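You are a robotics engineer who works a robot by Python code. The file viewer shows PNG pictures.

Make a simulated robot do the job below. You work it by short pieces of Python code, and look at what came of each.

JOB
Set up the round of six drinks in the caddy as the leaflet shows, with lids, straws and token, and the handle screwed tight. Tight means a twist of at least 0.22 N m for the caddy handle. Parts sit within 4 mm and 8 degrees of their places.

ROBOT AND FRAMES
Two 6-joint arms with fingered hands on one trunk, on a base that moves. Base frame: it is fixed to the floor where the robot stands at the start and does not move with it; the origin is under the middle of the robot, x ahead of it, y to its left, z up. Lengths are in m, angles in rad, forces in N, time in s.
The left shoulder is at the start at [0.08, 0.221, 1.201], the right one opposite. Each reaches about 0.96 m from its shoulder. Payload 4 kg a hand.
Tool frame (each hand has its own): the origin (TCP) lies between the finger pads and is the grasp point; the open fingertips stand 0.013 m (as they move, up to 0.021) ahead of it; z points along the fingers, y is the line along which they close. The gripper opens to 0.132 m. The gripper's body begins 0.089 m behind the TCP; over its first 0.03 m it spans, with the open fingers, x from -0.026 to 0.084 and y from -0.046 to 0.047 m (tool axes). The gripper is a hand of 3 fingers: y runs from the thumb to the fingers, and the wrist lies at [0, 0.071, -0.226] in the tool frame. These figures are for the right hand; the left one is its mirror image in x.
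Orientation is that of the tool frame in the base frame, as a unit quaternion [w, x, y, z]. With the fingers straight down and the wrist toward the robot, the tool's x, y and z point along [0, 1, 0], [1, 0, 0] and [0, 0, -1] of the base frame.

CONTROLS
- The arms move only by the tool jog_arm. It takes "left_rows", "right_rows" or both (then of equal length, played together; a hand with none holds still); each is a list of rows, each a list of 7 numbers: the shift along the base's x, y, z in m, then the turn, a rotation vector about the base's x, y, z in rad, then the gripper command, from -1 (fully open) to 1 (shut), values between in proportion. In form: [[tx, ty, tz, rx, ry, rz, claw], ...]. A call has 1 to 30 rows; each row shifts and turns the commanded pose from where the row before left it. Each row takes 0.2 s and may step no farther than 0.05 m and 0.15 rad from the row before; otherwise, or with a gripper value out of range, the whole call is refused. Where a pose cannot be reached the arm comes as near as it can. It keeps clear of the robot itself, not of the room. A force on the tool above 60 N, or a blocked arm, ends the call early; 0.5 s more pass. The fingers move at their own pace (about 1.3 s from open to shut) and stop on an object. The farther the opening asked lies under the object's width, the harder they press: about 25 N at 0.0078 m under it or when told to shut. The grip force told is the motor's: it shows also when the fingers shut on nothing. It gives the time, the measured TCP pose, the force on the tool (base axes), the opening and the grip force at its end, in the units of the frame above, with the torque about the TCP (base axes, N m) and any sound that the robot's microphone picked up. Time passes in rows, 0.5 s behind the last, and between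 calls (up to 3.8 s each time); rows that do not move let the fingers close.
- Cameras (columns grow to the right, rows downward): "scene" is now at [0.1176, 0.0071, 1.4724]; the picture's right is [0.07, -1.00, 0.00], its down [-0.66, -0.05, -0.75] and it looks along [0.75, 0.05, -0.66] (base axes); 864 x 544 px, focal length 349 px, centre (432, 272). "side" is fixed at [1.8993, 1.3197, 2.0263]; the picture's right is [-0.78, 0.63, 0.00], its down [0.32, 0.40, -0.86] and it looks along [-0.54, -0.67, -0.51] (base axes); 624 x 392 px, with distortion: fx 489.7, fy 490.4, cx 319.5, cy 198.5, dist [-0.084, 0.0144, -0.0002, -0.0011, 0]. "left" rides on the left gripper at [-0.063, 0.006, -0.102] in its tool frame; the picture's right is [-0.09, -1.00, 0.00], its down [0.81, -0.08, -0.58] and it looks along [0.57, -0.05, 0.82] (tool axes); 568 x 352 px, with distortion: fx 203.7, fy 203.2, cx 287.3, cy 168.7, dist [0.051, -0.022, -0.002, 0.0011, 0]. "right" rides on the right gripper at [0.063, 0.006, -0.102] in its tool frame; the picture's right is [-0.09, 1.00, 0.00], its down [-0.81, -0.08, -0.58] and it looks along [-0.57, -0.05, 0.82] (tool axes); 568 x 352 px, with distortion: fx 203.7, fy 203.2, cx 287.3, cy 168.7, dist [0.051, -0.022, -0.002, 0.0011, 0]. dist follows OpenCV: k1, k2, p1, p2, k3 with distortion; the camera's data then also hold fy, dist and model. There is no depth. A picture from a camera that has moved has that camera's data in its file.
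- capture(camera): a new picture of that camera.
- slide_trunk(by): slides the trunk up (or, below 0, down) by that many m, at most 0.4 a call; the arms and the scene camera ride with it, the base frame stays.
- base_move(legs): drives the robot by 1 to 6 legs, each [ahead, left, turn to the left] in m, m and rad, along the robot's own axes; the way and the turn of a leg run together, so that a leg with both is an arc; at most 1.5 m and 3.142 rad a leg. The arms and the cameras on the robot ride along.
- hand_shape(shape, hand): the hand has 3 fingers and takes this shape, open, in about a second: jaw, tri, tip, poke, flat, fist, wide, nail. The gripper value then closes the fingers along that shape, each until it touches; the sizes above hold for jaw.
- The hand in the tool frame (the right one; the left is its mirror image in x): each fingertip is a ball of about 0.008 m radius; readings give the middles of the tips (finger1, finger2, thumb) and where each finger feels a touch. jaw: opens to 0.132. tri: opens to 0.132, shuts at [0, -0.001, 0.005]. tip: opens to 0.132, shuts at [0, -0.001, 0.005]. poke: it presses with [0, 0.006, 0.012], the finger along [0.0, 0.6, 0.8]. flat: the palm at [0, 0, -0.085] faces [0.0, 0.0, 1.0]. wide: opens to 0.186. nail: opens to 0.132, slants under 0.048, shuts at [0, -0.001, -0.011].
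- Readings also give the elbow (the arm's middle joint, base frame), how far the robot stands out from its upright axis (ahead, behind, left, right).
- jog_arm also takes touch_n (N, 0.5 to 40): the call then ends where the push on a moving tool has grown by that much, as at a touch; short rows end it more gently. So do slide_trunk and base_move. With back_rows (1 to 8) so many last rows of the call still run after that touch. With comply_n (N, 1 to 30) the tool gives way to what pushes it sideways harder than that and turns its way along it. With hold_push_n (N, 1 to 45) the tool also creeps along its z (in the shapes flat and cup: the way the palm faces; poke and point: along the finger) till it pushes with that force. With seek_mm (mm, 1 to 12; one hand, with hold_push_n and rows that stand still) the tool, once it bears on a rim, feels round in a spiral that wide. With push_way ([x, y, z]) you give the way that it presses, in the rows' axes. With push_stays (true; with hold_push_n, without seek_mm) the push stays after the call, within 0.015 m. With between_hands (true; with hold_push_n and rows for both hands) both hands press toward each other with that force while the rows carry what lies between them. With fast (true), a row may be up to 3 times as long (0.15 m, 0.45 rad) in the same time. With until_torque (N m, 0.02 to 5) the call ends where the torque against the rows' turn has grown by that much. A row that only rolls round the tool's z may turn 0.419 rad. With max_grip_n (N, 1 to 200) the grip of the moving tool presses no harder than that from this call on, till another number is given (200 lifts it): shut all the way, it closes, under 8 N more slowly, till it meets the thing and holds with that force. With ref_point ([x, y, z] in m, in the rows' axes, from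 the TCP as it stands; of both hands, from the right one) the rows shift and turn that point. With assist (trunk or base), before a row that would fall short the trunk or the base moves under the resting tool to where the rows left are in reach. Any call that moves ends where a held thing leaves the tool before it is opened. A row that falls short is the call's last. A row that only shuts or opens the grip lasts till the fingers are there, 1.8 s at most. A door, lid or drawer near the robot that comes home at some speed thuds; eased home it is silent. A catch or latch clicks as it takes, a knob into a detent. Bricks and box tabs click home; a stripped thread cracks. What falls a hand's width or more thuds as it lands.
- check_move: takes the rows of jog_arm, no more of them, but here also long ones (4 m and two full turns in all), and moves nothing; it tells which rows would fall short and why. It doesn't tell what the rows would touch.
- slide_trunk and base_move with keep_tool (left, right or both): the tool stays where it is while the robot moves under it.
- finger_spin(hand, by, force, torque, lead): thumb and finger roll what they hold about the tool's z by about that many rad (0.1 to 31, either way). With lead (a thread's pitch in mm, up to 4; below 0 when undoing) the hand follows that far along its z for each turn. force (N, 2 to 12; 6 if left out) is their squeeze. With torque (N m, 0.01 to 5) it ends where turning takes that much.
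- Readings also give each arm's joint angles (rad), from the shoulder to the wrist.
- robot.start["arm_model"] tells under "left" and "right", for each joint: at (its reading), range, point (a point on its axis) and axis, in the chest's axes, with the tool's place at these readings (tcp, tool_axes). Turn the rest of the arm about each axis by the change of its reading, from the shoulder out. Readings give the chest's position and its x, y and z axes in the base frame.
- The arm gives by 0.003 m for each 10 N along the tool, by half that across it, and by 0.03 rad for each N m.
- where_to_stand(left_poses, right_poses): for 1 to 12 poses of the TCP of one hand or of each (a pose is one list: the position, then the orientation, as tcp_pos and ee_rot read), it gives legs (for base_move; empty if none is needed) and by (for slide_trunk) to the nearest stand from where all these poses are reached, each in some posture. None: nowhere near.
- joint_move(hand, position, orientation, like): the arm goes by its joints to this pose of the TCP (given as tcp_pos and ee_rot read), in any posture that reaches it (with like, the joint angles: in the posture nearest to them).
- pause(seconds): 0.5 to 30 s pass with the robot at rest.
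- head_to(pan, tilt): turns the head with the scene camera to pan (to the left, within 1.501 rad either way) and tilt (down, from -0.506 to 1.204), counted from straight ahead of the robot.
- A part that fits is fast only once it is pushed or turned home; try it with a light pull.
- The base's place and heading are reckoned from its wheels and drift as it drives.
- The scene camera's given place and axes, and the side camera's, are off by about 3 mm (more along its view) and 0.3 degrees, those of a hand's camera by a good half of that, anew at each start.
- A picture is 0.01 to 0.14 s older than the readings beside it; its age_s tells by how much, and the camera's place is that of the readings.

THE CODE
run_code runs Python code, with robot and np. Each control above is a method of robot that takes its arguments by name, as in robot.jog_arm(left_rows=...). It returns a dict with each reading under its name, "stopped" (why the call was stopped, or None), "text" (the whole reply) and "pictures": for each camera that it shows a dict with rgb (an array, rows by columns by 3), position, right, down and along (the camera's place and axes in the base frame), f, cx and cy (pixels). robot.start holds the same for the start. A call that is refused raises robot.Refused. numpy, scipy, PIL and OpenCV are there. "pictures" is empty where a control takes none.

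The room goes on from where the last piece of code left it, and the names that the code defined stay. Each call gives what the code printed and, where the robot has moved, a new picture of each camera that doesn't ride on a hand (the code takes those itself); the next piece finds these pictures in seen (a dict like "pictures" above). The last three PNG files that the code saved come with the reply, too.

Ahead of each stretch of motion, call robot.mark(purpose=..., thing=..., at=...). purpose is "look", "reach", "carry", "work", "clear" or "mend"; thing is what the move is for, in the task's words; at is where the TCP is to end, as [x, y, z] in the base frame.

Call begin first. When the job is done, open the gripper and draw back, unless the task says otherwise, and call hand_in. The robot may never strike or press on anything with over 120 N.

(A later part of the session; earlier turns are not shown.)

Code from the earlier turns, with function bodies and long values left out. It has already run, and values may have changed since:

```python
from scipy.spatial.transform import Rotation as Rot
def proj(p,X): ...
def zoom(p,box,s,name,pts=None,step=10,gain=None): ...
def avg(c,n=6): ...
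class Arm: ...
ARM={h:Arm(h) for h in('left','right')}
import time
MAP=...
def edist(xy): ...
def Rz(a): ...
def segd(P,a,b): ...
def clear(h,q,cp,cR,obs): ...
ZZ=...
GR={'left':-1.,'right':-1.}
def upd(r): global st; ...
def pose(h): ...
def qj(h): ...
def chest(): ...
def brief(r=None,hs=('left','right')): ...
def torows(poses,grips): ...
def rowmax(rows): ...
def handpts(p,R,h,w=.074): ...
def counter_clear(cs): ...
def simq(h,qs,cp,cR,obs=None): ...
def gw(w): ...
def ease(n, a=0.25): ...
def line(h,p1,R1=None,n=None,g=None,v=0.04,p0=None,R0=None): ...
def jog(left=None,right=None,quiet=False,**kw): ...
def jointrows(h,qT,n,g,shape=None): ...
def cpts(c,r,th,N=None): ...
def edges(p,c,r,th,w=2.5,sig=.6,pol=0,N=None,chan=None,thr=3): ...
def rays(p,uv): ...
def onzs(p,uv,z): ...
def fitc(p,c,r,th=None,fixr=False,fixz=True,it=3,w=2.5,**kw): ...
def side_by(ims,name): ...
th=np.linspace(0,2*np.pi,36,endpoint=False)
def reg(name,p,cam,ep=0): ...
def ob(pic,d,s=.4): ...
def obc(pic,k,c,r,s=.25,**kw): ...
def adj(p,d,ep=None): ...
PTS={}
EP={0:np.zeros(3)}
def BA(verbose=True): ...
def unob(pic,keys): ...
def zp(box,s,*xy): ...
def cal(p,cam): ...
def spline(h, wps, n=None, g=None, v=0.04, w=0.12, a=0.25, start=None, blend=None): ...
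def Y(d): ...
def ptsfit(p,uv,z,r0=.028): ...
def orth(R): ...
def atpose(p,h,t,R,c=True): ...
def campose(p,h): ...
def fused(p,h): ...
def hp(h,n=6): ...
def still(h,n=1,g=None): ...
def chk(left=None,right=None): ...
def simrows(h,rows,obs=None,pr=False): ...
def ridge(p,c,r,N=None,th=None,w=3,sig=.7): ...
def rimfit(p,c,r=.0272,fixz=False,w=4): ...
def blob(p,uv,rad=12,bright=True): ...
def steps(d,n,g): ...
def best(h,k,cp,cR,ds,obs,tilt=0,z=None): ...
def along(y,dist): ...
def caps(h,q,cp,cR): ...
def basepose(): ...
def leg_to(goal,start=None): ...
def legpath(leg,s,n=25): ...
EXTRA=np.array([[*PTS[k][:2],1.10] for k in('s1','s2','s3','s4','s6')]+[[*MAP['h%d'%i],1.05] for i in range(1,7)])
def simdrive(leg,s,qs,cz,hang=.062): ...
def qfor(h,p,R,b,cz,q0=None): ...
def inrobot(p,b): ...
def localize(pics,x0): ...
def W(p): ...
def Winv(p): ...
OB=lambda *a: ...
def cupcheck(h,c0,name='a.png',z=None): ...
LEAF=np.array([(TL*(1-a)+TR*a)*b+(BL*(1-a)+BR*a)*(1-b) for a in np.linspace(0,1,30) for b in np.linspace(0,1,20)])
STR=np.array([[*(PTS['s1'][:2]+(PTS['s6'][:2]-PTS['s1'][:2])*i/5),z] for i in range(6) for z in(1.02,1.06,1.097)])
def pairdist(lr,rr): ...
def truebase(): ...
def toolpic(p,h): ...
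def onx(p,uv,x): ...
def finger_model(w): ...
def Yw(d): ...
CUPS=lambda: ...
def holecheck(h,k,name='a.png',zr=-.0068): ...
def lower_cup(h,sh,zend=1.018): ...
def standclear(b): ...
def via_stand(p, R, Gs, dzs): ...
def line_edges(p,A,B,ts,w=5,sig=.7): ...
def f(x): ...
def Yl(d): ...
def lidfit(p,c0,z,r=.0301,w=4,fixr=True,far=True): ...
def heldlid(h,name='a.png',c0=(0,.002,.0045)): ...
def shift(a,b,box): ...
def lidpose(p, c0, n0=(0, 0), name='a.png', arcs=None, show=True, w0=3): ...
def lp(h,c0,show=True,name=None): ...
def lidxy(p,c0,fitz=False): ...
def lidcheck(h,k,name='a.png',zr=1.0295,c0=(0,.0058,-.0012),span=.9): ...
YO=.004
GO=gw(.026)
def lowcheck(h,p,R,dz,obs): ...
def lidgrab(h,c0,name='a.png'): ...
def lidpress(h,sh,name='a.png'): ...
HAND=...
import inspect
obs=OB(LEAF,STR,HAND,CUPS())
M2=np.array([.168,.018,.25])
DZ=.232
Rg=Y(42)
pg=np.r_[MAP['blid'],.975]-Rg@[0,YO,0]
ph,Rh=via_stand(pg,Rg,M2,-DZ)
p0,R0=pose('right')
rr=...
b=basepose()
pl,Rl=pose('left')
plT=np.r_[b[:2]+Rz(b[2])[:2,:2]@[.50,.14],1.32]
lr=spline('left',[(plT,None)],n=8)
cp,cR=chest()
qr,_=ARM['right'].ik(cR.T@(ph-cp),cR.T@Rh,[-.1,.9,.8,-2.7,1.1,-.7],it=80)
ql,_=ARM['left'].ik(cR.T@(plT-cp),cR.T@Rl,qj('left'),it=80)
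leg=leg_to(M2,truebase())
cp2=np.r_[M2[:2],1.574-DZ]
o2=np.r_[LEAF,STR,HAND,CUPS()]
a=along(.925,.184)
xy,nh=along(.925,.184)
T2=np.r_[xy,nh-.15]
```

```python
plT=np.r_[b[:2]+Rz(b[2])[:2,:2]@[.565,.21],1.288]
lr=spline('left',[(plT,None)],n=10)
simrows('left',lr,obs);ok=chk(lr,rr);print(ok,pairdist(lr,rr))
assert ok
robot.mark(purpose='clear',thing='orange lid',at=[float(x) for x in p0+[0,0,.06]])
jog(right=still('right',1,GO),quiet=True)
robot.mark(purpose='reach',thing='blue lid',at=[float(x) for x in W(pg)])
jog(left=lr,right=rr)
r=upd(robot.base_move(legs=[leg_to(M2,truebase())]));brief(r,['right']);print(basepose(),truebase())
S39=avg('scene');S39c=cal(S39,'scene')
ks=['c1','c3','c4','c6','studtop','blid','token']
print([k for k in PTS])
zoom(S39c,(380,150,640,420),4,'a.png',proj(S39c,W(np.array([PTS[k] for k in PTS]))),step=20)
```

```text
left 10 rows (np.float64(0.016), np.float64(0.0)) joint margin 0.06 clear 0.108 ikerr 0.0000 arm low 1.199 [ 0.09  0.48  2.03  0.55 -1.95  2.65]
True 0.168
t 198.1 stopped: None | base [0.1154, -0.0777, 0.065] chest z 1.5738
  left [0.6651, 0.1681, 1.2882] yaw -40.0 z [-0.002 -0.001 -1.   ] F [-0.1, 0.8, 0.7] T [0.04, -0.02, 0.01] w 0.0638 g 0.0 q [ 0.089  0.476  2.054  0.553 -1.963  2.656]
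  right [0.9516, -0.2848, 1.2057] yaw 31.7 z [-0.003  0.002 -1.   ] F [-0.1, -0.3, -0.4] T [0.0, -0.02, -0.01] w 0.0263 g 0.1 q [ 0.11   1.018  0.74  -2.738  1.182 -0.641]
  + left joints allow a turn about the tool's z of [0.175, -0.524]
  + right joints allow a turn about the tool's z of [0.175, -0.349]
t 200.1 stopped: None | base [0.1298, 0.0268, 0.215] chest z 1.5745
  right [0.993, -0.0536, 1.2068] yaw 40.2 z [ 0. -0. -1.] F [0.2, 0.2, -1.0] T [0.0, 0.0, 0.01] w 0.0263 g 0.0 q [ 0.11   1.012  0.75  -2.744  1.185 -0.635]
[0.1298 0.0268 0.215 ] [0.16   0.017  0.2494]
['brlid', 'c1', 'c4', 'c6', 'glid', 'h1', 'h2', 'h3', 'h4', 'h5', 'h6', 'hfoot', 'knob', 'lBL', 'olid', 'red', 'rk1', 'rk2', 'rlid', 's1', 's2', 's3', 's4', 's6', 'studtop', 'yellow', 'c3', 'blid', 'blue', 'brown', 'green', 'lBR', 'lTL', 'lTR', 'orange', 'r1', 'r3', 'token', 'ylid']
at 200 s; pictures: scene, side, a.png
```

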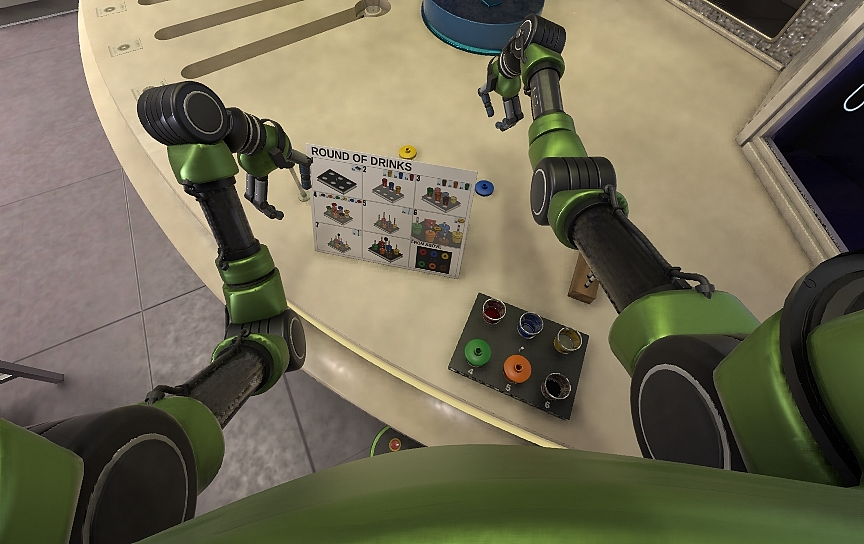

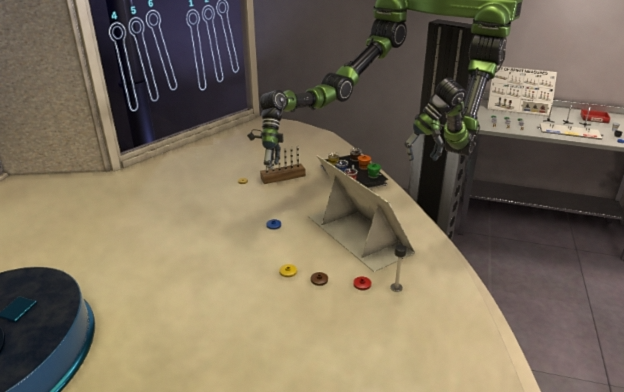

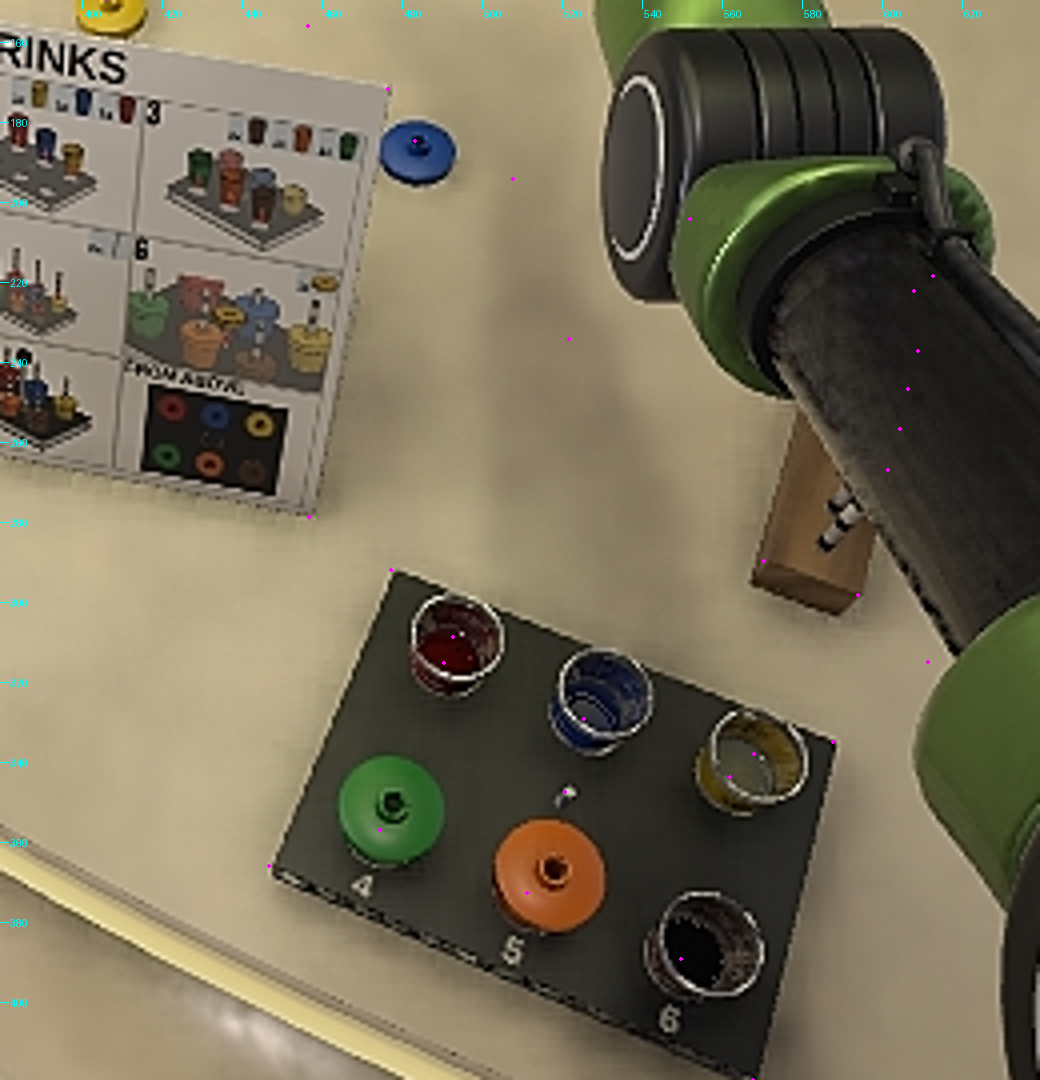

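```python
reg('S39',S39,'scene',5);ob('S39',{'c1':(478,291.5),'c4':(447.75,366.5),'c3':(588.5,334.5),'studtop':(521.75,347.5),'blid':(484.25,185),'lTR':(476.75,171.25)})
EP[5]=localize(['S39'],EP[4]);DR=EP[5]
R39=hp('right');c0=np.r_[W(PTS['blid'])[:2],.9605];uv=proj(R39,c0)[0];print(c0,uv)
c,m,n=lidxy(R39,c0);print(c,m,n)
u,v=map(int,uv);zoom(R39,(u-50,v-40,u+50,v+40),8,'a.png',proj(R39,np.r_[cpts(c,.0301,th),cpts(c-[0,0,.0083],.0301,th)]))
t,R=pose('right');print(t,R.T@(c-t))
lowcheck('right',np.r_[c[:2],.959]-R@[0,YO,0],R,DZ,OB(LEAF,STR,HAND,CUPS()))
```

```text
drift [ 0.0308 -0.0107  0.032 ] res []
[ 0.9948 -0.055   0.9605] [285.5895  70.3957]
[ 0.9948 -0.0571  0.9605] 0.15 [21, 14]
[ 0.993  -0.0536  1.2068] [0.0038 0.0009 0.2463]
at grasp [ 0.11  1.04  0.64 -2.73  1.11 -0.67] err 0.0000 wd 0.704 clear 0.071 other arm 0.117
at 200 s; pictures: a.png
```

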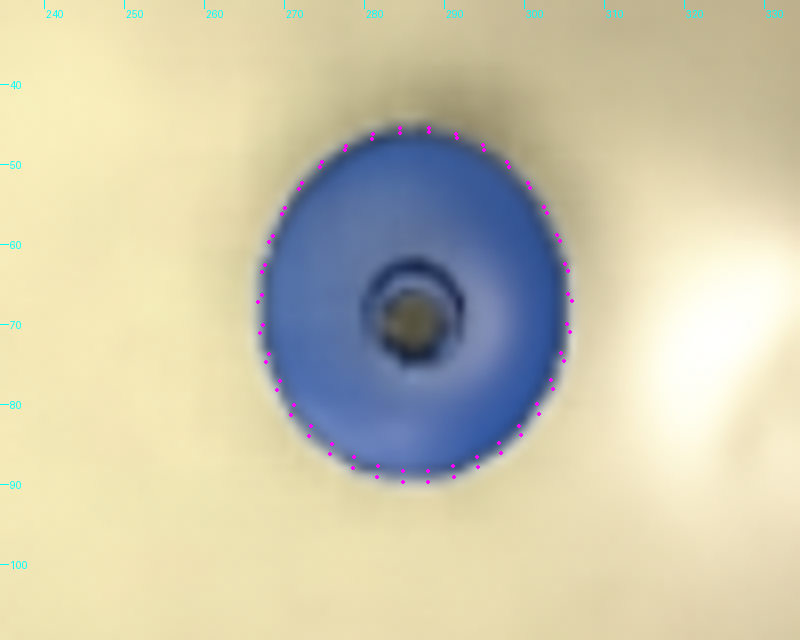

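```python
robot.mark(purpose='reach',thing='blue lid',at=[float(c[0]),float(c[1]),.959])
r=upd(robot.slide_trunk(by=-(t[2]-.977)));brief(r,['right','left'])
R40=lidgrab('right',c)
```

```text
t 203.6 stopped: None | base [0.1298, 0.0263, 0.215] chest z 1.3443
  right [0.9939, -0.053, 0.9769] yaw 40.2 z [-0.004  0.002 -1.   ] F [0.7, -0.1, -0.5] T [0.02, 0.01, -0.03] w 0.0263 g 0.1 q [ 0.11   1.016  0.745 -2.742  1.182 -0.637]
  left [0.6421, 0.353, 1.0596] yaw -31.4 z [-0.001 -0.003 -1.   ] F [-0.1, -0.3, 0.3] T [0.01, -0.03, -0.02] w 0.0638 g 0.0 q [ 0.087  0.478  2.053  0.553 -1.963  2.656]
lid [ 0.9946 -0.0565  0.9605] 0.1 [19, 14] tool [0.0032 0.0007 0.0163] tcp [ 0.9931 -0.0536  0.9768]
corr [ 0.0046 -0.0003]
t 205.5 stopped: stopped in row 6 (right hand): the force on the tool changed by as much as was asked; the commanded pose now lies on the row's line, as far along as the tool got | base [0.1298, 0.0263, 0.215] chest z 1.3439
  right [1.0001, -0.0536, 0.9598] yaw 40.2 z [-0.002  0.001 -1.   ] F [0.0, 0.5, 0.3] T [0.01, 0.0, 0.02] w 0.0265 g 0.0 q [ 0.11   1.04   0.648 -2.728  1.115 -0.67 ]
  + right_touch [None, None, [0.0004, -0.0211, -0.0013]]
  + right joints allow a turn about the tool's z of [0.175, -0.175]
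  + stopped in row 6 (right hand) the force on the tool changed by as much as was asked; the commanded pose now lies on the row's line, as far along as the tool got
t 207.3 stopped: None | base [0.1298, 0.0263, 0.215] chest z 1.3433
  right [0.9997, -0.0535, 0.9593] yaw 40.2 z [-0.004  0.002 -1.   ] F [0.9, -0.3, 2.4] T [-0.02, -0.02, -0.01] w 0.0105 g 2.4 q [ 0.11   1.044  0.637 -2.728  1.11  -0.672]
  + left_mean force [-0.19, -0.06, 0.0]
  + right_mean force [0.28, -0.14, 2.05]
  + right_touch [[0.0068, 0.0083, -0.0037], [-0.0073, 0.0078, -0.0039], [0.0005, -0.0063, -0.0087]]
  + right joints allow a turn about the tool's z of [0.175, -0.175]
[[0.0119, 0.0136, -0.0102], [-0.0123, 0.0128, -0.0114], [0.0001, -0.0128, -0.0124]]
held [-0.0002  0.0032 -0.0018] 0.04 [20, 13]
at 207 s; pictures: scene, side, a.png
```

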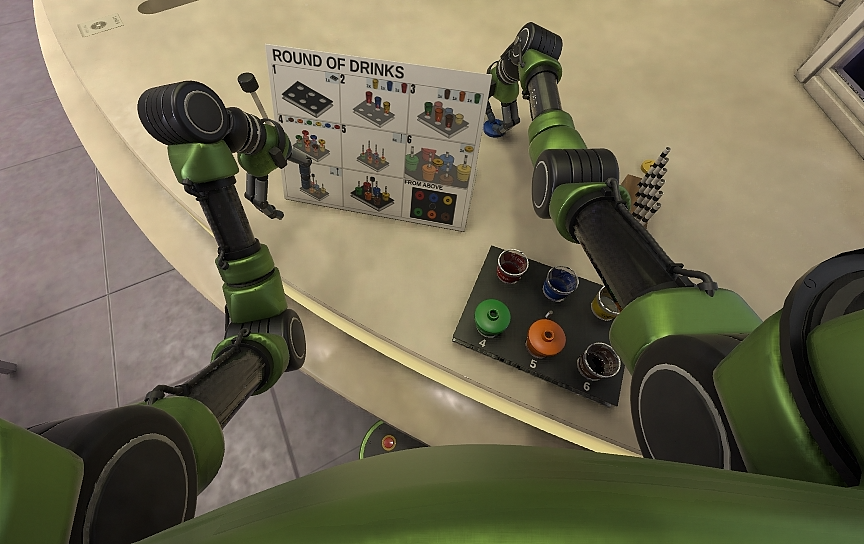

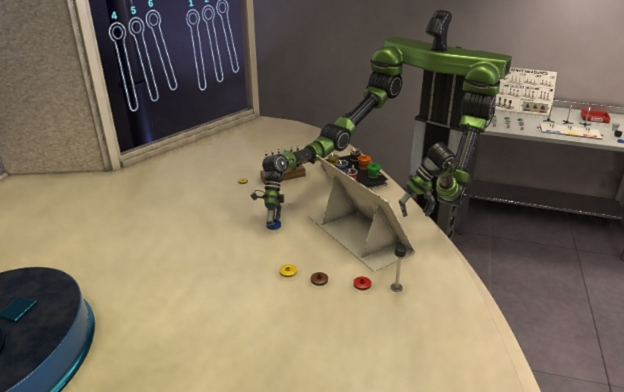

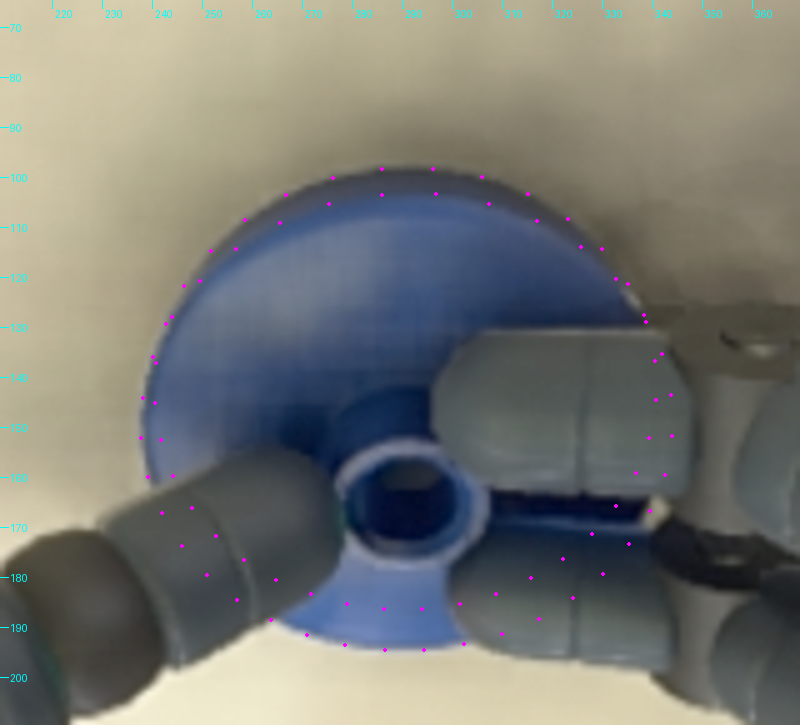

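```python
Rk=Yw(45);pk=np.r_[W(PTS['h2'])[:2]+[.001,-.002],1.061]-Rk@[0,.0035,0]
robot.mark(purpose='carry',thing='blue lid',at=[float(x) for x in pk])
r=upd(robot.slide_trunk(by=.231));brief(r,['right'])
obs=OB(LEAF,STR,HAND,CUPS());p0,R0=pose('right')
rr=spline('right',[(np.r_[p0[:2]*.45+pk[:2]*.55+[0,-.025],1.16],None),(pk+[0,0,.03],Rk),(pk,None)],v=.036,blend=.06)
simrows('right',rr[:-3],obs);print(chk(None,rr),len(rr))
p=hp('right');c,m,n=lidxy(p,p['t']+p['R']@[0,.0035,-.0015],True);print('held',p['R'].T@(c-p['t']),m,n)
```

```text
t 210.8 stopped: None | base [0.1298, 0.0263, 0.215] chest z 1.5731
  right [0.9998, -0.0529, 1.1883] yaw 40.2 z [-0.004  0.002 -1.   ] F [0.3, -0.3, 0.5] T [-0.01, 0.01, 0.02] w 0.0102 g 2.5 q [ 0.11   1.035  0.653 -2.728  1.117 -0.67 ]
  + right_touch [[0.0068, 0.0083, -0.0041], [-0.0065, 0.0076, -0.0039], [-0.0002, -0.0068, -0.009]]
right 17 rows (np.float64(0.033), np.float64(0.008)) joint margin 0.12 clear 0.043 ikerr 0.0000 arm low 1.136 [ 0.4  -0.35  2.36 -2.6   1.55 -0.82]
True 20
held [-0.0002  0.0028 -0.0008] 0.06 [20, 13]
at 211 s; pictures: scene, side
```

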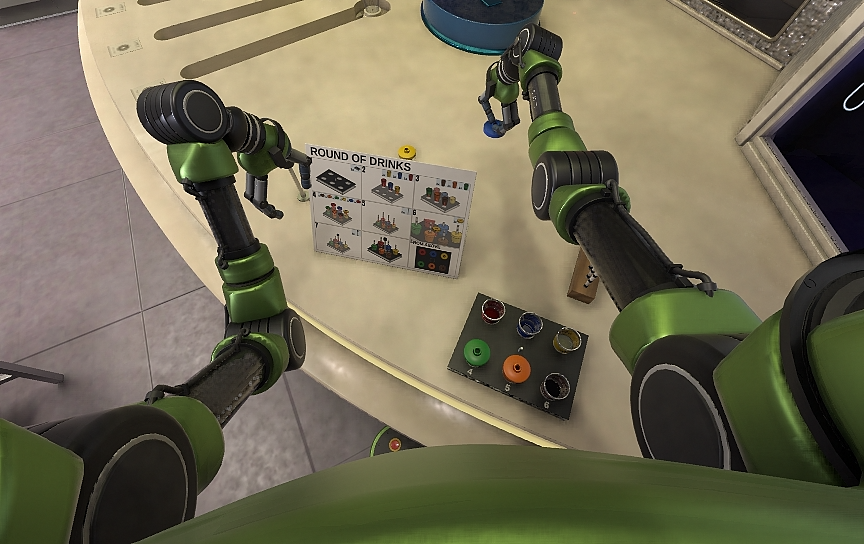

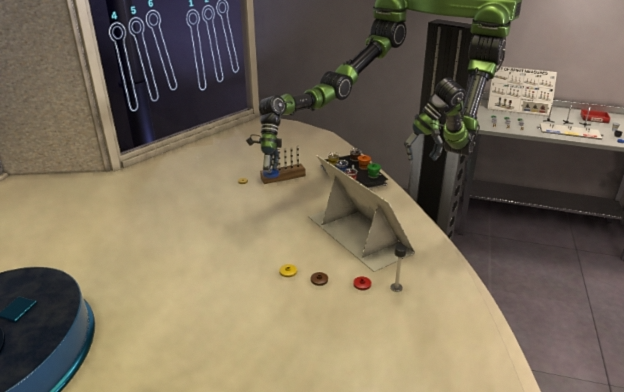

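```python
jog(right=rr)
R41,sh=lidcheck('right','h2',c0=(0,.003,-.0005))
```

```text
t 216.0 stopped: None | base [0.1298, 0.0263, 0.215] chest z 1.5741
  right [0.5285, -0.1681, 1.0612] yaw 43.2 z [-0.001 -0.006 -1.   ] F [0.1, 0.2, 0.2] T [0.01, -0.02, 0.0] w 0.0097 g 3.2 q [ 0.422 -0.414  2.309 -2.588  1.463 -0.901]
  + right_touch [[0.0071, 0.0089, -0.0036], [-0.0069, 0.0087, -0.0046], [0.0004, -0.007, -0.0087]]
  + right joints allow a turn about the tool's z of [0.0, -0.698]
lid [ 0.5257 -0.1708  1.062 ] 0.11 [18, 13] tool [ 0.0001  0.0026 -0.0005] free z [ 0.0001  0.0026 -0.0006]
cup [ 0.5252 -0.1679  1.0295] 36 0.12 map [ 0.524  -0.1688  0.9845] shift [-0.0005  0.0029]
at 216 s; pictures: scene, side, a.png
```

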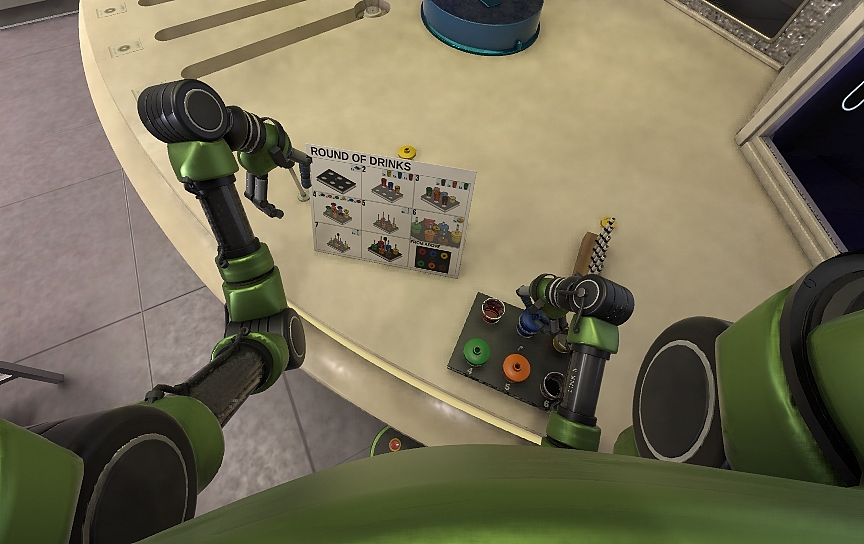

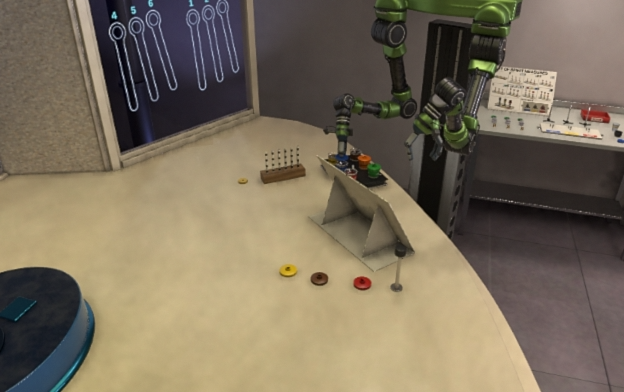

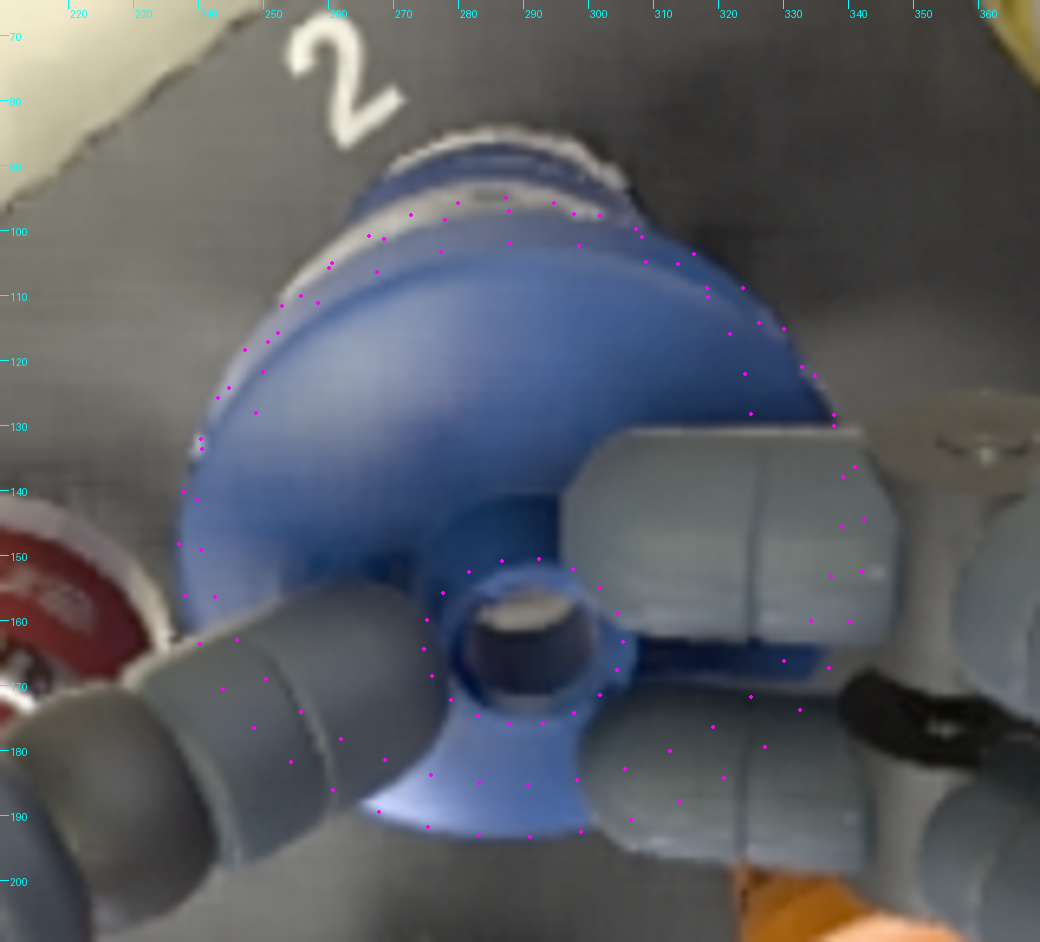

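```python
robot.mark(purpose='work',thing='blue lid',at=[float(pose('right')[0][0]+sh[0]),float(pose('right')[0][1]+sh[1]),1.03])
r=lidpress('right',sh)
```

```text
t 218.5 stopped: stopped in row 8 (right hand): the force on the tool changed by as much as was asked; the commanded pose now lies on the row's line, as far along as the tool got | base [0.1298, 0.0263, 0.215] chest z 1.574
  right [0.5277, -0.1654, 1.0311] yaw 43.2 z [-0.001 -0.006 -1.   ] F [0.2, 0.0, 1.5] T [0.01, 0.04, -0.03] w 0.0106 g 3.4 q [ 0.403 -0.433  2.231 -2.588  1.374 -0.937]
  + right_touch [[0.007, 0.0072, -0.0036], [-0.0066, 0.0075, -0.0039], [-0.0003, -0.0056, -0.0098]]
  + right joints allow a turn about the tool's z of [0.0, -0.873]
  + heard snap
  + stopped in row 8 (right hand) the force on the tool changed by as much as was asked; the commanded pose now lies on the row's line, as far along as the tool got
lid [ 0.5254 -0.1677  1.0332] 0.05 [11, 12] [ 0.0005  0.0035 -0.0024] heard snap
at 218 s; pictures: scene, side, a.png
```

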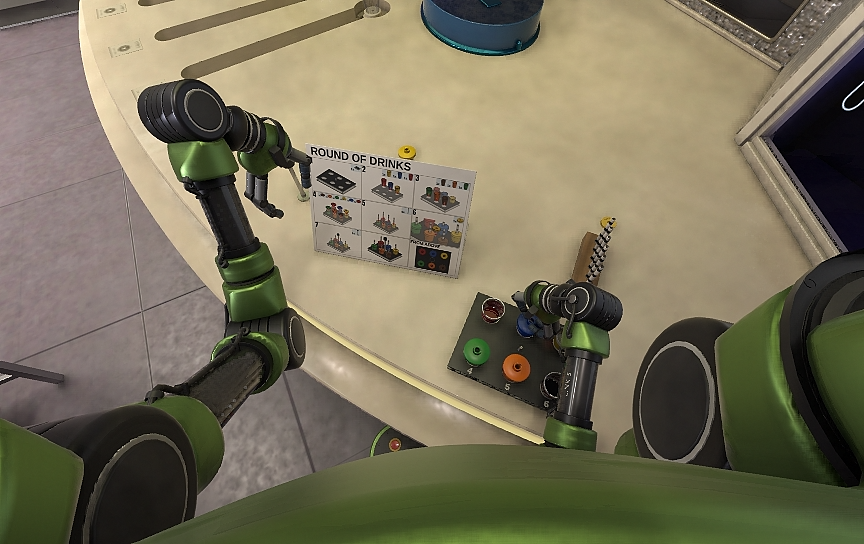

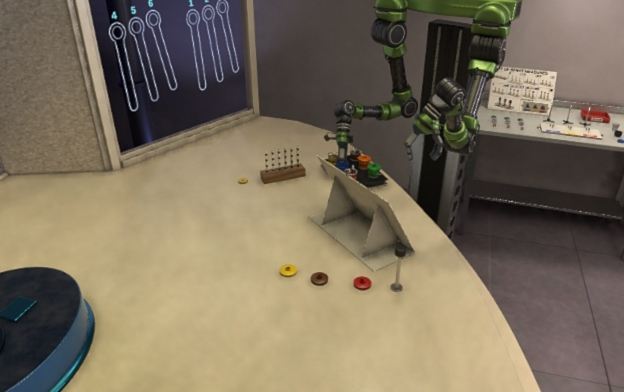

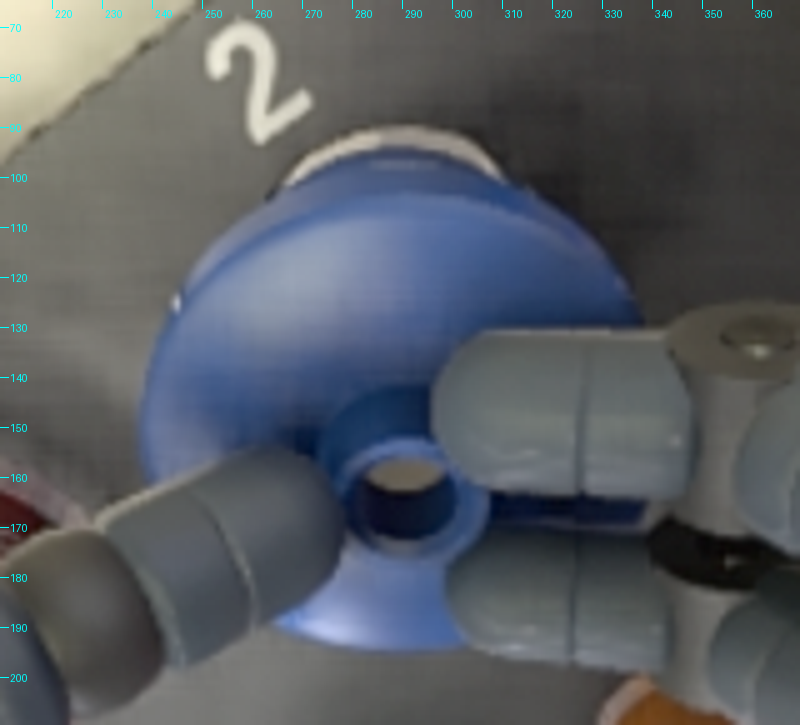

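```python
o2=np.r_[LEAF,HAND];print(HAND.round(3)[[0,-1]],len(HAND),len(LEAF))
for k in('rlid','brlid','ylid'):ZZ[k]=.959
def topc(h,k,b,dz,ds,obs=o2):
    o=[x for x in best(h,k,np.r_[b[:2],1.2022+dz],Rz(b[2]),ds,obs) if x[3]>.08 and x[1]<=.712]
    return max(o,key=lambda x:x[2]) if o else None
t0=time.time();RES={}
for ye in(.8,.85,.9,.95,1.0):
  for dh in(-.45,-.3,-.15,0,.15,.3,.45,.6):
    xy,nh=along(ye,.185);b=np.r_[xy,nh+dh]
    if min(standclear(b))<.045:
        xy,nh=along(ye,.205);b=np.r_[xy,nh+dh]
    for dz in(.24,.3,.36):
        RES[ye,dh,dz]=(b,{(h,k):topc(h,k,b,dz,[20,32,45,60]) for h,k in[('left','rlid'),('right','brlid'),('right','ylid'),('right','rlid'),('left','brlid'),('left','ylid')]})
print(time.time()-t0)
for A,B in[(('left','rlid'),('right','brlid')),(('left','rlid'),('right','ylid')),(('left','brlid'),('right','rlid')),(('left','ylid'),('right','brlid'))]:
    L=sorted([(min(v[1][A][2],v[1][B][2]),k,v[1][A],v[1][B]) for k,v in RES.items() if v[1][A] and v[1][B]],key=lambda x:-x[0])[:4]
    print(A,B);[print('  ',x) for x in L]
for A in [('left','rlid'),('right','brlid'),('right','ylid'),('right','rlid')]:
    L=sorted([(v[1][A][2],k,v[1][A]) for k,v in RES.items() if v[1][A]],key=lambda x:-x[0])[:3]
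    print(A);[print('  ',x) for x in L]
```

```text
[[0.943 0.526 1.05 ]
 [0.938 0.513 1.117]] 24 600
2.0320792198181152
('left', 'rlid') ('right', 'brlid')
   (0.029, (0.95, -0.15, 0.24), (32, np.float64(0.707), 0.043, 0.56, -87), (60, np.float64(0.712), 0.029, 0.39, -48))
   (0.026, (0.9, -0.15, 0.3), (45, np.float64(0.701), 0.046, 0.65, -83), (32, np.float64(0.701), 0.026, 0.21, -43))
   (0.025, (0.9, -0.3, 0.24), (60, np.float64(0.659), 0.049, 0.59, -84), (32, np.float64(0.708), 0.025, 0.19, -43))
   (0.019, (0.9, -0.15, 0.24), (60, np.float64(0.69), 0.049, 0.68, -83), (45, np.float64(0.686), 0.019, 0.28, -43))
('left', 'rlid') ('right', 'ylid')
   (0.001, (0.85, 0.3, 0.24), (20, np.float64(0.707), 0.034, 0.37, -75), (32, np.float64(0.685), 0.001, 0.16, -45))
   (-0.006, (0.8, 0.45, 0.24), (32, np.float64(0.707), 0.036, 0.57, -69), (32, np.float64(0.653), -0.006, 0.14, -42))
   (-0.015, (0.8, 0.3, 0.3), (32, np.float64(0.706), 0.037, 0.58, -70), (45, np.float64(0.711), -0.015, 0.34, -40))
   (-0.018, (0.85, 0.15, 0.24), (60, np.float64(0.711), 0.048, 0.5, -76), (32, np.float64(0.71), -0.018, 0.2, -43))
('left', 'brlid') ('right', 'rlid')
   (0.017, (0.9, -0.45, 0.24), (20, np.float64(0.707), 0.111, 0.37, -77), (32, np.float64(0.609), 0.017, 0.13, -41))
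   (0.013, (0.85, -0.45, 0.24), (60, np.float64(0.704), 0.104, 0.61, -73), (32, np.float64(0.605), 0.013, 0.13, -35))
   (0.013, (0.85, -0.45, 0.3), (32, np.float64(0.704), 0.11, 0.6, -73), (32, np.float64(0.633), 0.013, 0.15, -35))
   (0.013, (0.85, -0.3, 0.24), (32, np.float64(0.712), 0.106, 0.49, -73), (32, np.float64(0.573), 0.013, 0.12, -35))
('left', 'ylid') ('right', 'brlid')
('left', 'rlid')
   (0.049, (0.9, -0.45, 0.24), (60, np.float64(0.627), 0.049, 0.52, -84))
   (0.049, (0.9, -0.45, 0.3), (60, np.float64(0.654), 0.049, 0.65, -84))
   (0.049, (0.9, -0.45, 0.36), (60, np.float64(0.685), 0.049, 0.81, -84))
('right', 'brlid')
   (0.073, (1.0, 0.15, 0.36), (32, np.float64(0.707), 0.073, 0.27, -57))
   (0.072, (1.0, 0.6, 0.36), (60, np.float64(0.704), 0.072, 0.43, -65))
   (0.064, (1.0, 0.3, 0.36), (60, np.float64(0.711), 0.064, 0.44, -60))
('right', 'ylid')
   (0.052, (0.95, 0.45, 0.24), (45, np.float64(0.709), 0.052, 0.31, -57))
   (0.046, (0.9, 0.6, 0.3), (32, np.float64(0.708), 0.046, 0.22, -55))
   (0.046, (0.95, 0.6, 0.24), (32, np.float64(0.705), 0.046, 0.18, -59))
('right', 'rlid')
   (0.027, (0.95, 0.15, 0.36), (32, np.float64(0.576), 0.027, 0.17, -53))
   (0.027, (1.0, -0.45, 0.3), (32, np.float64(0.661), 0.027, 0.17, -53))
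   (0.027, (1.0, -0.45, 0.36), (32, np.float64(0.692), 0.027, 0.23, -53))
at 218 s; pictures: none, as the robot has not moved
```

```python
for h,k,yes,dhs in[('right','brlid',(.94,.97,1.0,1.03),(.1,.2,.3,.45)),('left','rlid',(.9,.94,.97,1.0),(-.5,-.4,-.3,-.2))]:
  for ye in yes:
    for dh in dhs:
        xy,nh=along(ye,.195);b=np.r_[xy,nh+dh]
        print(h,ye,dh,b.round(3),np.round(standclear(b),3),[tuple(map(float,x)) if x else None for x in[topc(h,k,b,dz,[20,32,45,60]) for dz in(.372,.33)]])
print(EXTRA)
```

```text
right 0.94 0.1 [ 0.734  1.062 -0.577] [0.085 0.097] [(20.0, 0.703, 0.058, 0.11, -50.0), (32.0, 0.687, 0.043, 0.2, -50.0)]
right 0.94 0.2 [ 0.734  1.062 -0.477] [0.075 0.086] [(32.0, 0.694, 0.053, 0.25, -51.0), (60.0, 0.694, 0.037, 0.4, -51.0)]
right 0.94 0.3 [ 0.734  1.062 -0.377] [0.065 0.075] [(32.0, 0.681, 0.053, 0.22, -53.0), (60.0, 0.681, 0.035, 0.39, -53.0)]
right 0.94 0.45 [ 0.734  1.062 -0.227] [0.058 0.058] [(60.0, 0.687, 0.052, 0.41, -55.0), (60.0, 0.664, 0.023, 0.38, -55.0)]
right 0.97 0.1 [ 0.759  1.093 -0.586] [0.085 0.097] [(20.0, 0.712, 0.07, 0.14, -53.0), (32.0, 0.696, 0.051, 0.22, -53.0)]
right 0.97 0.2 [ 0.759  1.093 -0.486] [0.075 0.086] [(20.0, 0.697, 0.067, 0.1, -54.0), (60.0, 0.704, 0.047, 0.41, -54.0)]
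right 0.97 0.3 [ 0.759  1.093 -0.386] [0.065 0.075] [(32.0, 0.691, 0.062, 0.24, -56.0), (60.0, 0.691, 0.045, 0.4, -56.0)]
right 0.97 0.45 [ 0.759  1.093 -0.236] [0.058 0.058] [(60.0, 0.698, 0.062, 0.42, -59.0), (60.0, 0.676, 0.031, 0.38, -59.0)]
right 1.0 0.1 [ 0.785  1.125 -0.594] [0.085 0.097] [None, (32.0, 0.707, 0.065, 0.24, -56.0)]
right 1.0 0.2 [ 0.785  1.125 -0.494] [0.075 0.086] [(20.0, 0.708, 0.077, 0.12, -58.0), (45.0, 0.702, 0.057, 0.34, -58.0)]
right 1.0 0.3 [ 0.785  1.125 -0.394] [0.065 0.075] [(32.0, 0.703, 0.073, 0.26, -59.0), (60.0, 0.703, 0.058, 0.41, -59.0)]
right 1.0 0.45 [ 0.785  1.125 -0.244] [0.058 0.058] [(45.0, 0.698, 0.071, 0.36, -62.0), (60.0, 0.689, 0.043, 0.39, -62.0)]
right 1.03 0.1 [ 0.811  1.156 -0.602] [0.085 0.097] [None, None]
right 1.03 0.2 [ 0.811  1.156 -0.502] [0.075 0.086] [None, (32.0, 0.705, 0.065, 0.24, -61.0)]
right 1.03 0.3 [ 0.811  1.156 -0.402] [0.065 0.075] [(20.0, 0.71, 0.082, 0.13, -62.0), (45.0, 0.703, 0.062, 0.34, -62.0)]
right 1.03 0.45 [ 0.811  1.156 -0.252] [0.058 0.057] [(45.0, 0.712, 0.087, 0.4, -65.0), (60.0, 0.704, 0.062, 0.41, -65.0)]
left 0.9 -0.5 [ 0.701  1.02  -1.164] [0.056 0.052] [(60.0, 0.688, 0.049, 0.78, -83.0), (60.0, 0.665, 0.049, 0.72, -83.0)]
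left 0.9 -0.4 [ 0.701  1.02  -1.064] [0.06  0.063] [(60.0, 0.707, 0.049, 0.56, -83.0), (60.0, 0.685, 0.049, 0.77, -83.0)]
left 0.9 -0.3 [ 0.701  1.02  -0.964] [0.066 0.075] [(32.0, 0.704, 0.042, 0.6, -83.0), (60.0, 0.705, 0.049, 0.6, -83.0)]
left 0.9 -0.2 [ 0.701  1.02  -0.864] [0.075 0.086] [None, (45.0, 0.711, 0.046, 0.5, -82.0)]
left 0.94 -0.5 [ 0.734  1.062 -1.177] [0.056 0.052] [(45.0, 0.705, 0.047, 0.6, -86.0), (60.0, 0.696, 0.049, 0.7, -86.0)]
left 0.94 -0.4 [ 0.734  1.062 -1.077] [0.06  0.063] [(20.0, 0.709, 0.038, 0.49, -86.0), (45.0, 0.703, 0.047, 0.63, -86.0)]
left 0.94 -0.3 [ 0.734  1.062 -0.977] [0.066 0.075] [None, (20.0, 0.707, 0.038, 0.44, -86.0)]
left 0.94 -0.2 [ 0.734  1.062 -0.877] [0.074 0.086] [None, None]
left 0.97 -0.5 [ 0.759  1.093 -1.186] [0.056 0.052] [None, (45.0, 0.707, 0.048, 0.57, -89.0)]
left 0.97 -0.4 [ 0.759  1.093 -1.086] [0.06  0.063] [None, (20.0, 0.712, 0.039, 0.46, -89.0)]
left 0.97 -0.3 [ 0.759  1.093 -0.986] [0.066 0.074] [None, None]
left 0.97 -0.2 [ 0.759  1.093 -0.886] [0.075 0.086] [None, None]
left 1.0 -0.5 [ 0.785  1.125 -1.194] [0.056 0.052] [None, None]
left 1.0 -0.4 [ 0.785  1.125 -1.094] [0.06  0.063] [None, None]
left 1.0 -0.3 [ 0.785  1.125 -0.994] [0.066 0.074] [None, None]
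left 1.0 -0.2 [ 0.785  1.125 -0.894] [0.075 0.086] [None, None]
[[ 0.6967 -0.3131  1.1   ]
 [ 0.7249 -0.3231  1.1   ]
 [ 0.7541 -0.3317  1.1   ]
 [ 0.7831 -0.3404  1.1   ]
 [ 0.8414 -0.3561  1.1   ]
 [ 0.5867 -0.0748  1.05  ]
 [ 0.5607 -0.1629  1.05  ]
 [ 0.5342 -0.2512  1.05  ]
 [ 0.4756 -0.0417  1.05  ]
 [ 0.4494 -0.1297  1.05  ]
 [ 0.4227 -0.2179  1.05  ]]
at 218 s; pictures: none, as the robot has not moved
```

```python
SA2=np.array([.75,1.08,-.42]);SB2=np.array([.693,1.005,-1.03]);print(standclear(SA2),standclear(SB2))
RgR=Y(-23);RgL=Y(-125)
prh,Rrh=via_stand(np.r_[MAP['brlid'],1.295],RgR,SA2,0);plh,Rlh=via_stand(np.r_[MAP['rlid'],1.295],RgL,SB2,0)
print(prh,plh)
p0,R0=pose('right');obs=OB(LEAF,STR,HAND,CUPS())
rr=spline('right',[(p0+[0.005,0,.12],None),(prh,Rrh)],g=GO,v=.048,blend=.07)
lr=spline('left',[(plh,Rlh)],g=GO,n=len(rr))
simrows('right',rr[3:] and rr,obs);simrows('left',lr,obs);print(pairdist(lr,rr),chk(lr,rr))
cp,cR=chest();qr,_=ARM['right'].ik(cR.T@(prh-cp),cR.T@Rrh,[-.3,.7,1.3,-2.7,1.6,-.7],it=80);ql,_=ARM['left'].ik(cR.T@(plh-cp),cR.T@Rlh,qj('left'),it=80);print(qr,ql)
tb=truebase();leg=leg_to(SA2,tb);simdrive(leg,tb,{'left':ql,'right':qr},1.574,hang=.02)
simdrive(leg_to(SB2,SA2),SA2,{'left':ql,'right':qr},1.574,hang=.02)
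MR=np.array([.105,-.06,.05]);simdrive(leg_to(MR,SB2),SB2,{'left':ql,'right':qr},1.574,hang=.02)
print(np.array(legpath(leg_to(MR,SB2),SB2))[::4].round(2))
```

```text
(np.float64(0.068), np.float64(0.078)) (np.float64(0.058), np.float64(0.063))
[ 0.8501 -0.3691  1.295 ] [0.7623 0.1364 1.295 ]
right 15 rows (np.float64(0.043), np.float64(0.055)) joint margin 0.11 clear 0.006 ikerr 0.0000 arm low 1.138 [ 0.6   0.74  1.54 -2.76  1.68 -0.46]
left 15 rows (np.float64(0.021), np.float64(0.033)) joint margin 0.05 clear 0.067 ikerr 0.0000 arm low 1.201 [-0.33  0.73  1.57  0.5  -1.75  2.56]
0.338 True
[ 0.6035  0.7448  1.5443 -2.756   1.6823 -0.4577] [-0.3343  0.7336  1.565   0.4979 -1.753   2.5552]
leg [ 0.506  1.128 -0.667] centre-edge 0.194 base-foot 0.024 column-ledge 0.064 {'left': 0.054, 'right': 0.068}
leg [ 0.007 -0.095 -0.61 ] centre-edge 0.185 base-foot 0.025 column-ledge 0.066 {'left': 0.105, 'right': 0.055}
leg [-0.018 -1.278  1.08 ] centre-edge 0.192 base-foot 0.025 column-ledge 0.066 {'left': 0.054, 'right': 0.193}
[[ 0.69  1.   -1.03]
 [ 0.52  0.88 -0.85]
 [ 0.37  0.73 -0.67]
 [ 0.25  0.55 -0.49]
 [ 0.17  0.36 -0.31]
 [ 0.12  0.15 -0.13]
 [ 0.11 -0.06  0.05]]
at 218 s; pictures: scene, side
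```

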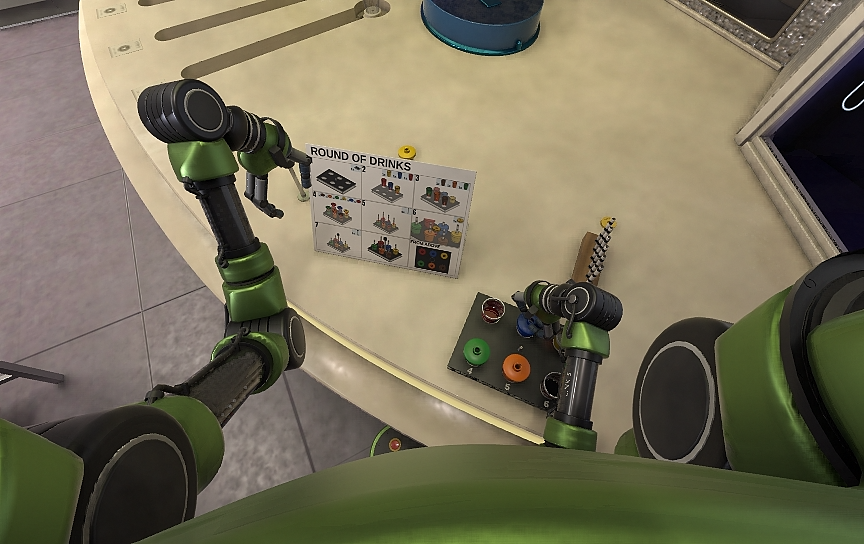

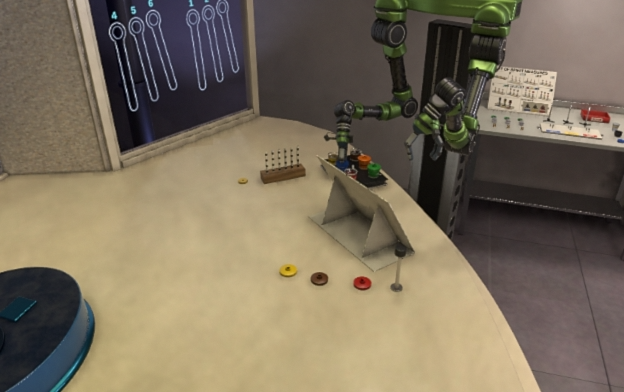

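```python
robot.mark(purpose='clear',thing='blue lid',at=[float(x) for x in p0+[0,0,.06]])
jog(right=still('right',1,GO),quiet=True)
robot.mark(purpose='reach',thing='brown lid and red lid',at=[float(x) for x in W(np.r_[MAP['brlid'],.975])])
upd(robot.hand_shape(shape='nail',hand='left'));GR['left']=-1
jog(left=lr,right=rr)
r=upd(robot.base_move(legs=[leg_to(SA2,truebase())]));brief(r,['right','left']);print(truebase())
S42=avg('scene');S42c=cal(S42,'scene')
kk=['brlid','rlid','ylid','knob','hfoot','lTL','lTR','lBL','lBR','c1','c4','c6','token','s6']
uv=proj(S42c,W(np.array([PTS[k] for k in kk])));print(dict(zip(kk,uv.round(1).tolist())))
zoom(S42c,(380,100,760,340),3.4,'a.png',uv,step=20)
```

```text
t 225.3 stopped: None | base [0.1298, 0.0263, 0.215] chest z 1.5735
  left [0.7619, 0.1362, 1.2937] yaw -53.4 z [-0.002  0.006 -1.   ] F [0.7, 0.9, 0.3] T [-0.02, -0.01, 0.0] w 0.0256 g 0.1 q [-0.337  0.724  1.592  0.49  -1.766  2.564]
  right [0.8479, -0.3699, 1.2949] yaw 13.5 z [ 0.002  0.003 -1.   ] F [0.0, 0.0, 0.2] T [0.0, 0.04, 0.0] w 0.026 g 0.0 q [ 0.611  0.735  1.574 -2.745  1.698 -0.454]
  + left joints allow a turn about the tool's z of [0.524, -0.524]
  + right joints allow a turn about the tool's z of [0.175, -0.873]
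t 231.6 stopped: None | base [0.764, 1.0449, -0.474] chest z 1.5745
  right [1.0577, 0.2783, 1.2944] yaw -26.1 z [ 0.004  0.    -1.   ] F [-0.1, 0.2, 0.2] T [-0.02, 0.02, -0.01] w 0.026 g 0.1 q [ 0.611  0.735  1.574 -2.745  1.698 -0.454]
  left [1.3137, 0.7235, 1.2942] yaw -93.1 z [ 0.002  0.004 -1.   ] F [-0.1, -0.9, 0.3] T [0.0, -0.02, 0.0] w 0.0256 g 0.1 q [-0.339  0.724  1.592  0.49  -1.766  2.564]
  + cut short leg 1
[ 0.761   1.0581 -0.442 ]
{'brlid': [577.9, 231.6], 'rlid': [573.8, 273.5], 'ylid': [589.2, 203.8], 'knob': [592.8, 287.0], 'hfoot': [567.8, 312.8], 'lTL': [668.7, 257.3], 'lTR': [804.5, 182.4], 'lBL': [648.3, 355.6], 'lBR': [765.0, 285.2], 'c1': [802.1, 283.6], 'c4': [868.2, 359.8], 'c6': [962.6, 327.4], 'token': [777.7, 164.8], 's6': [839.9, 158.3]}
at 232 s; pictures: scene, side, a.png
```

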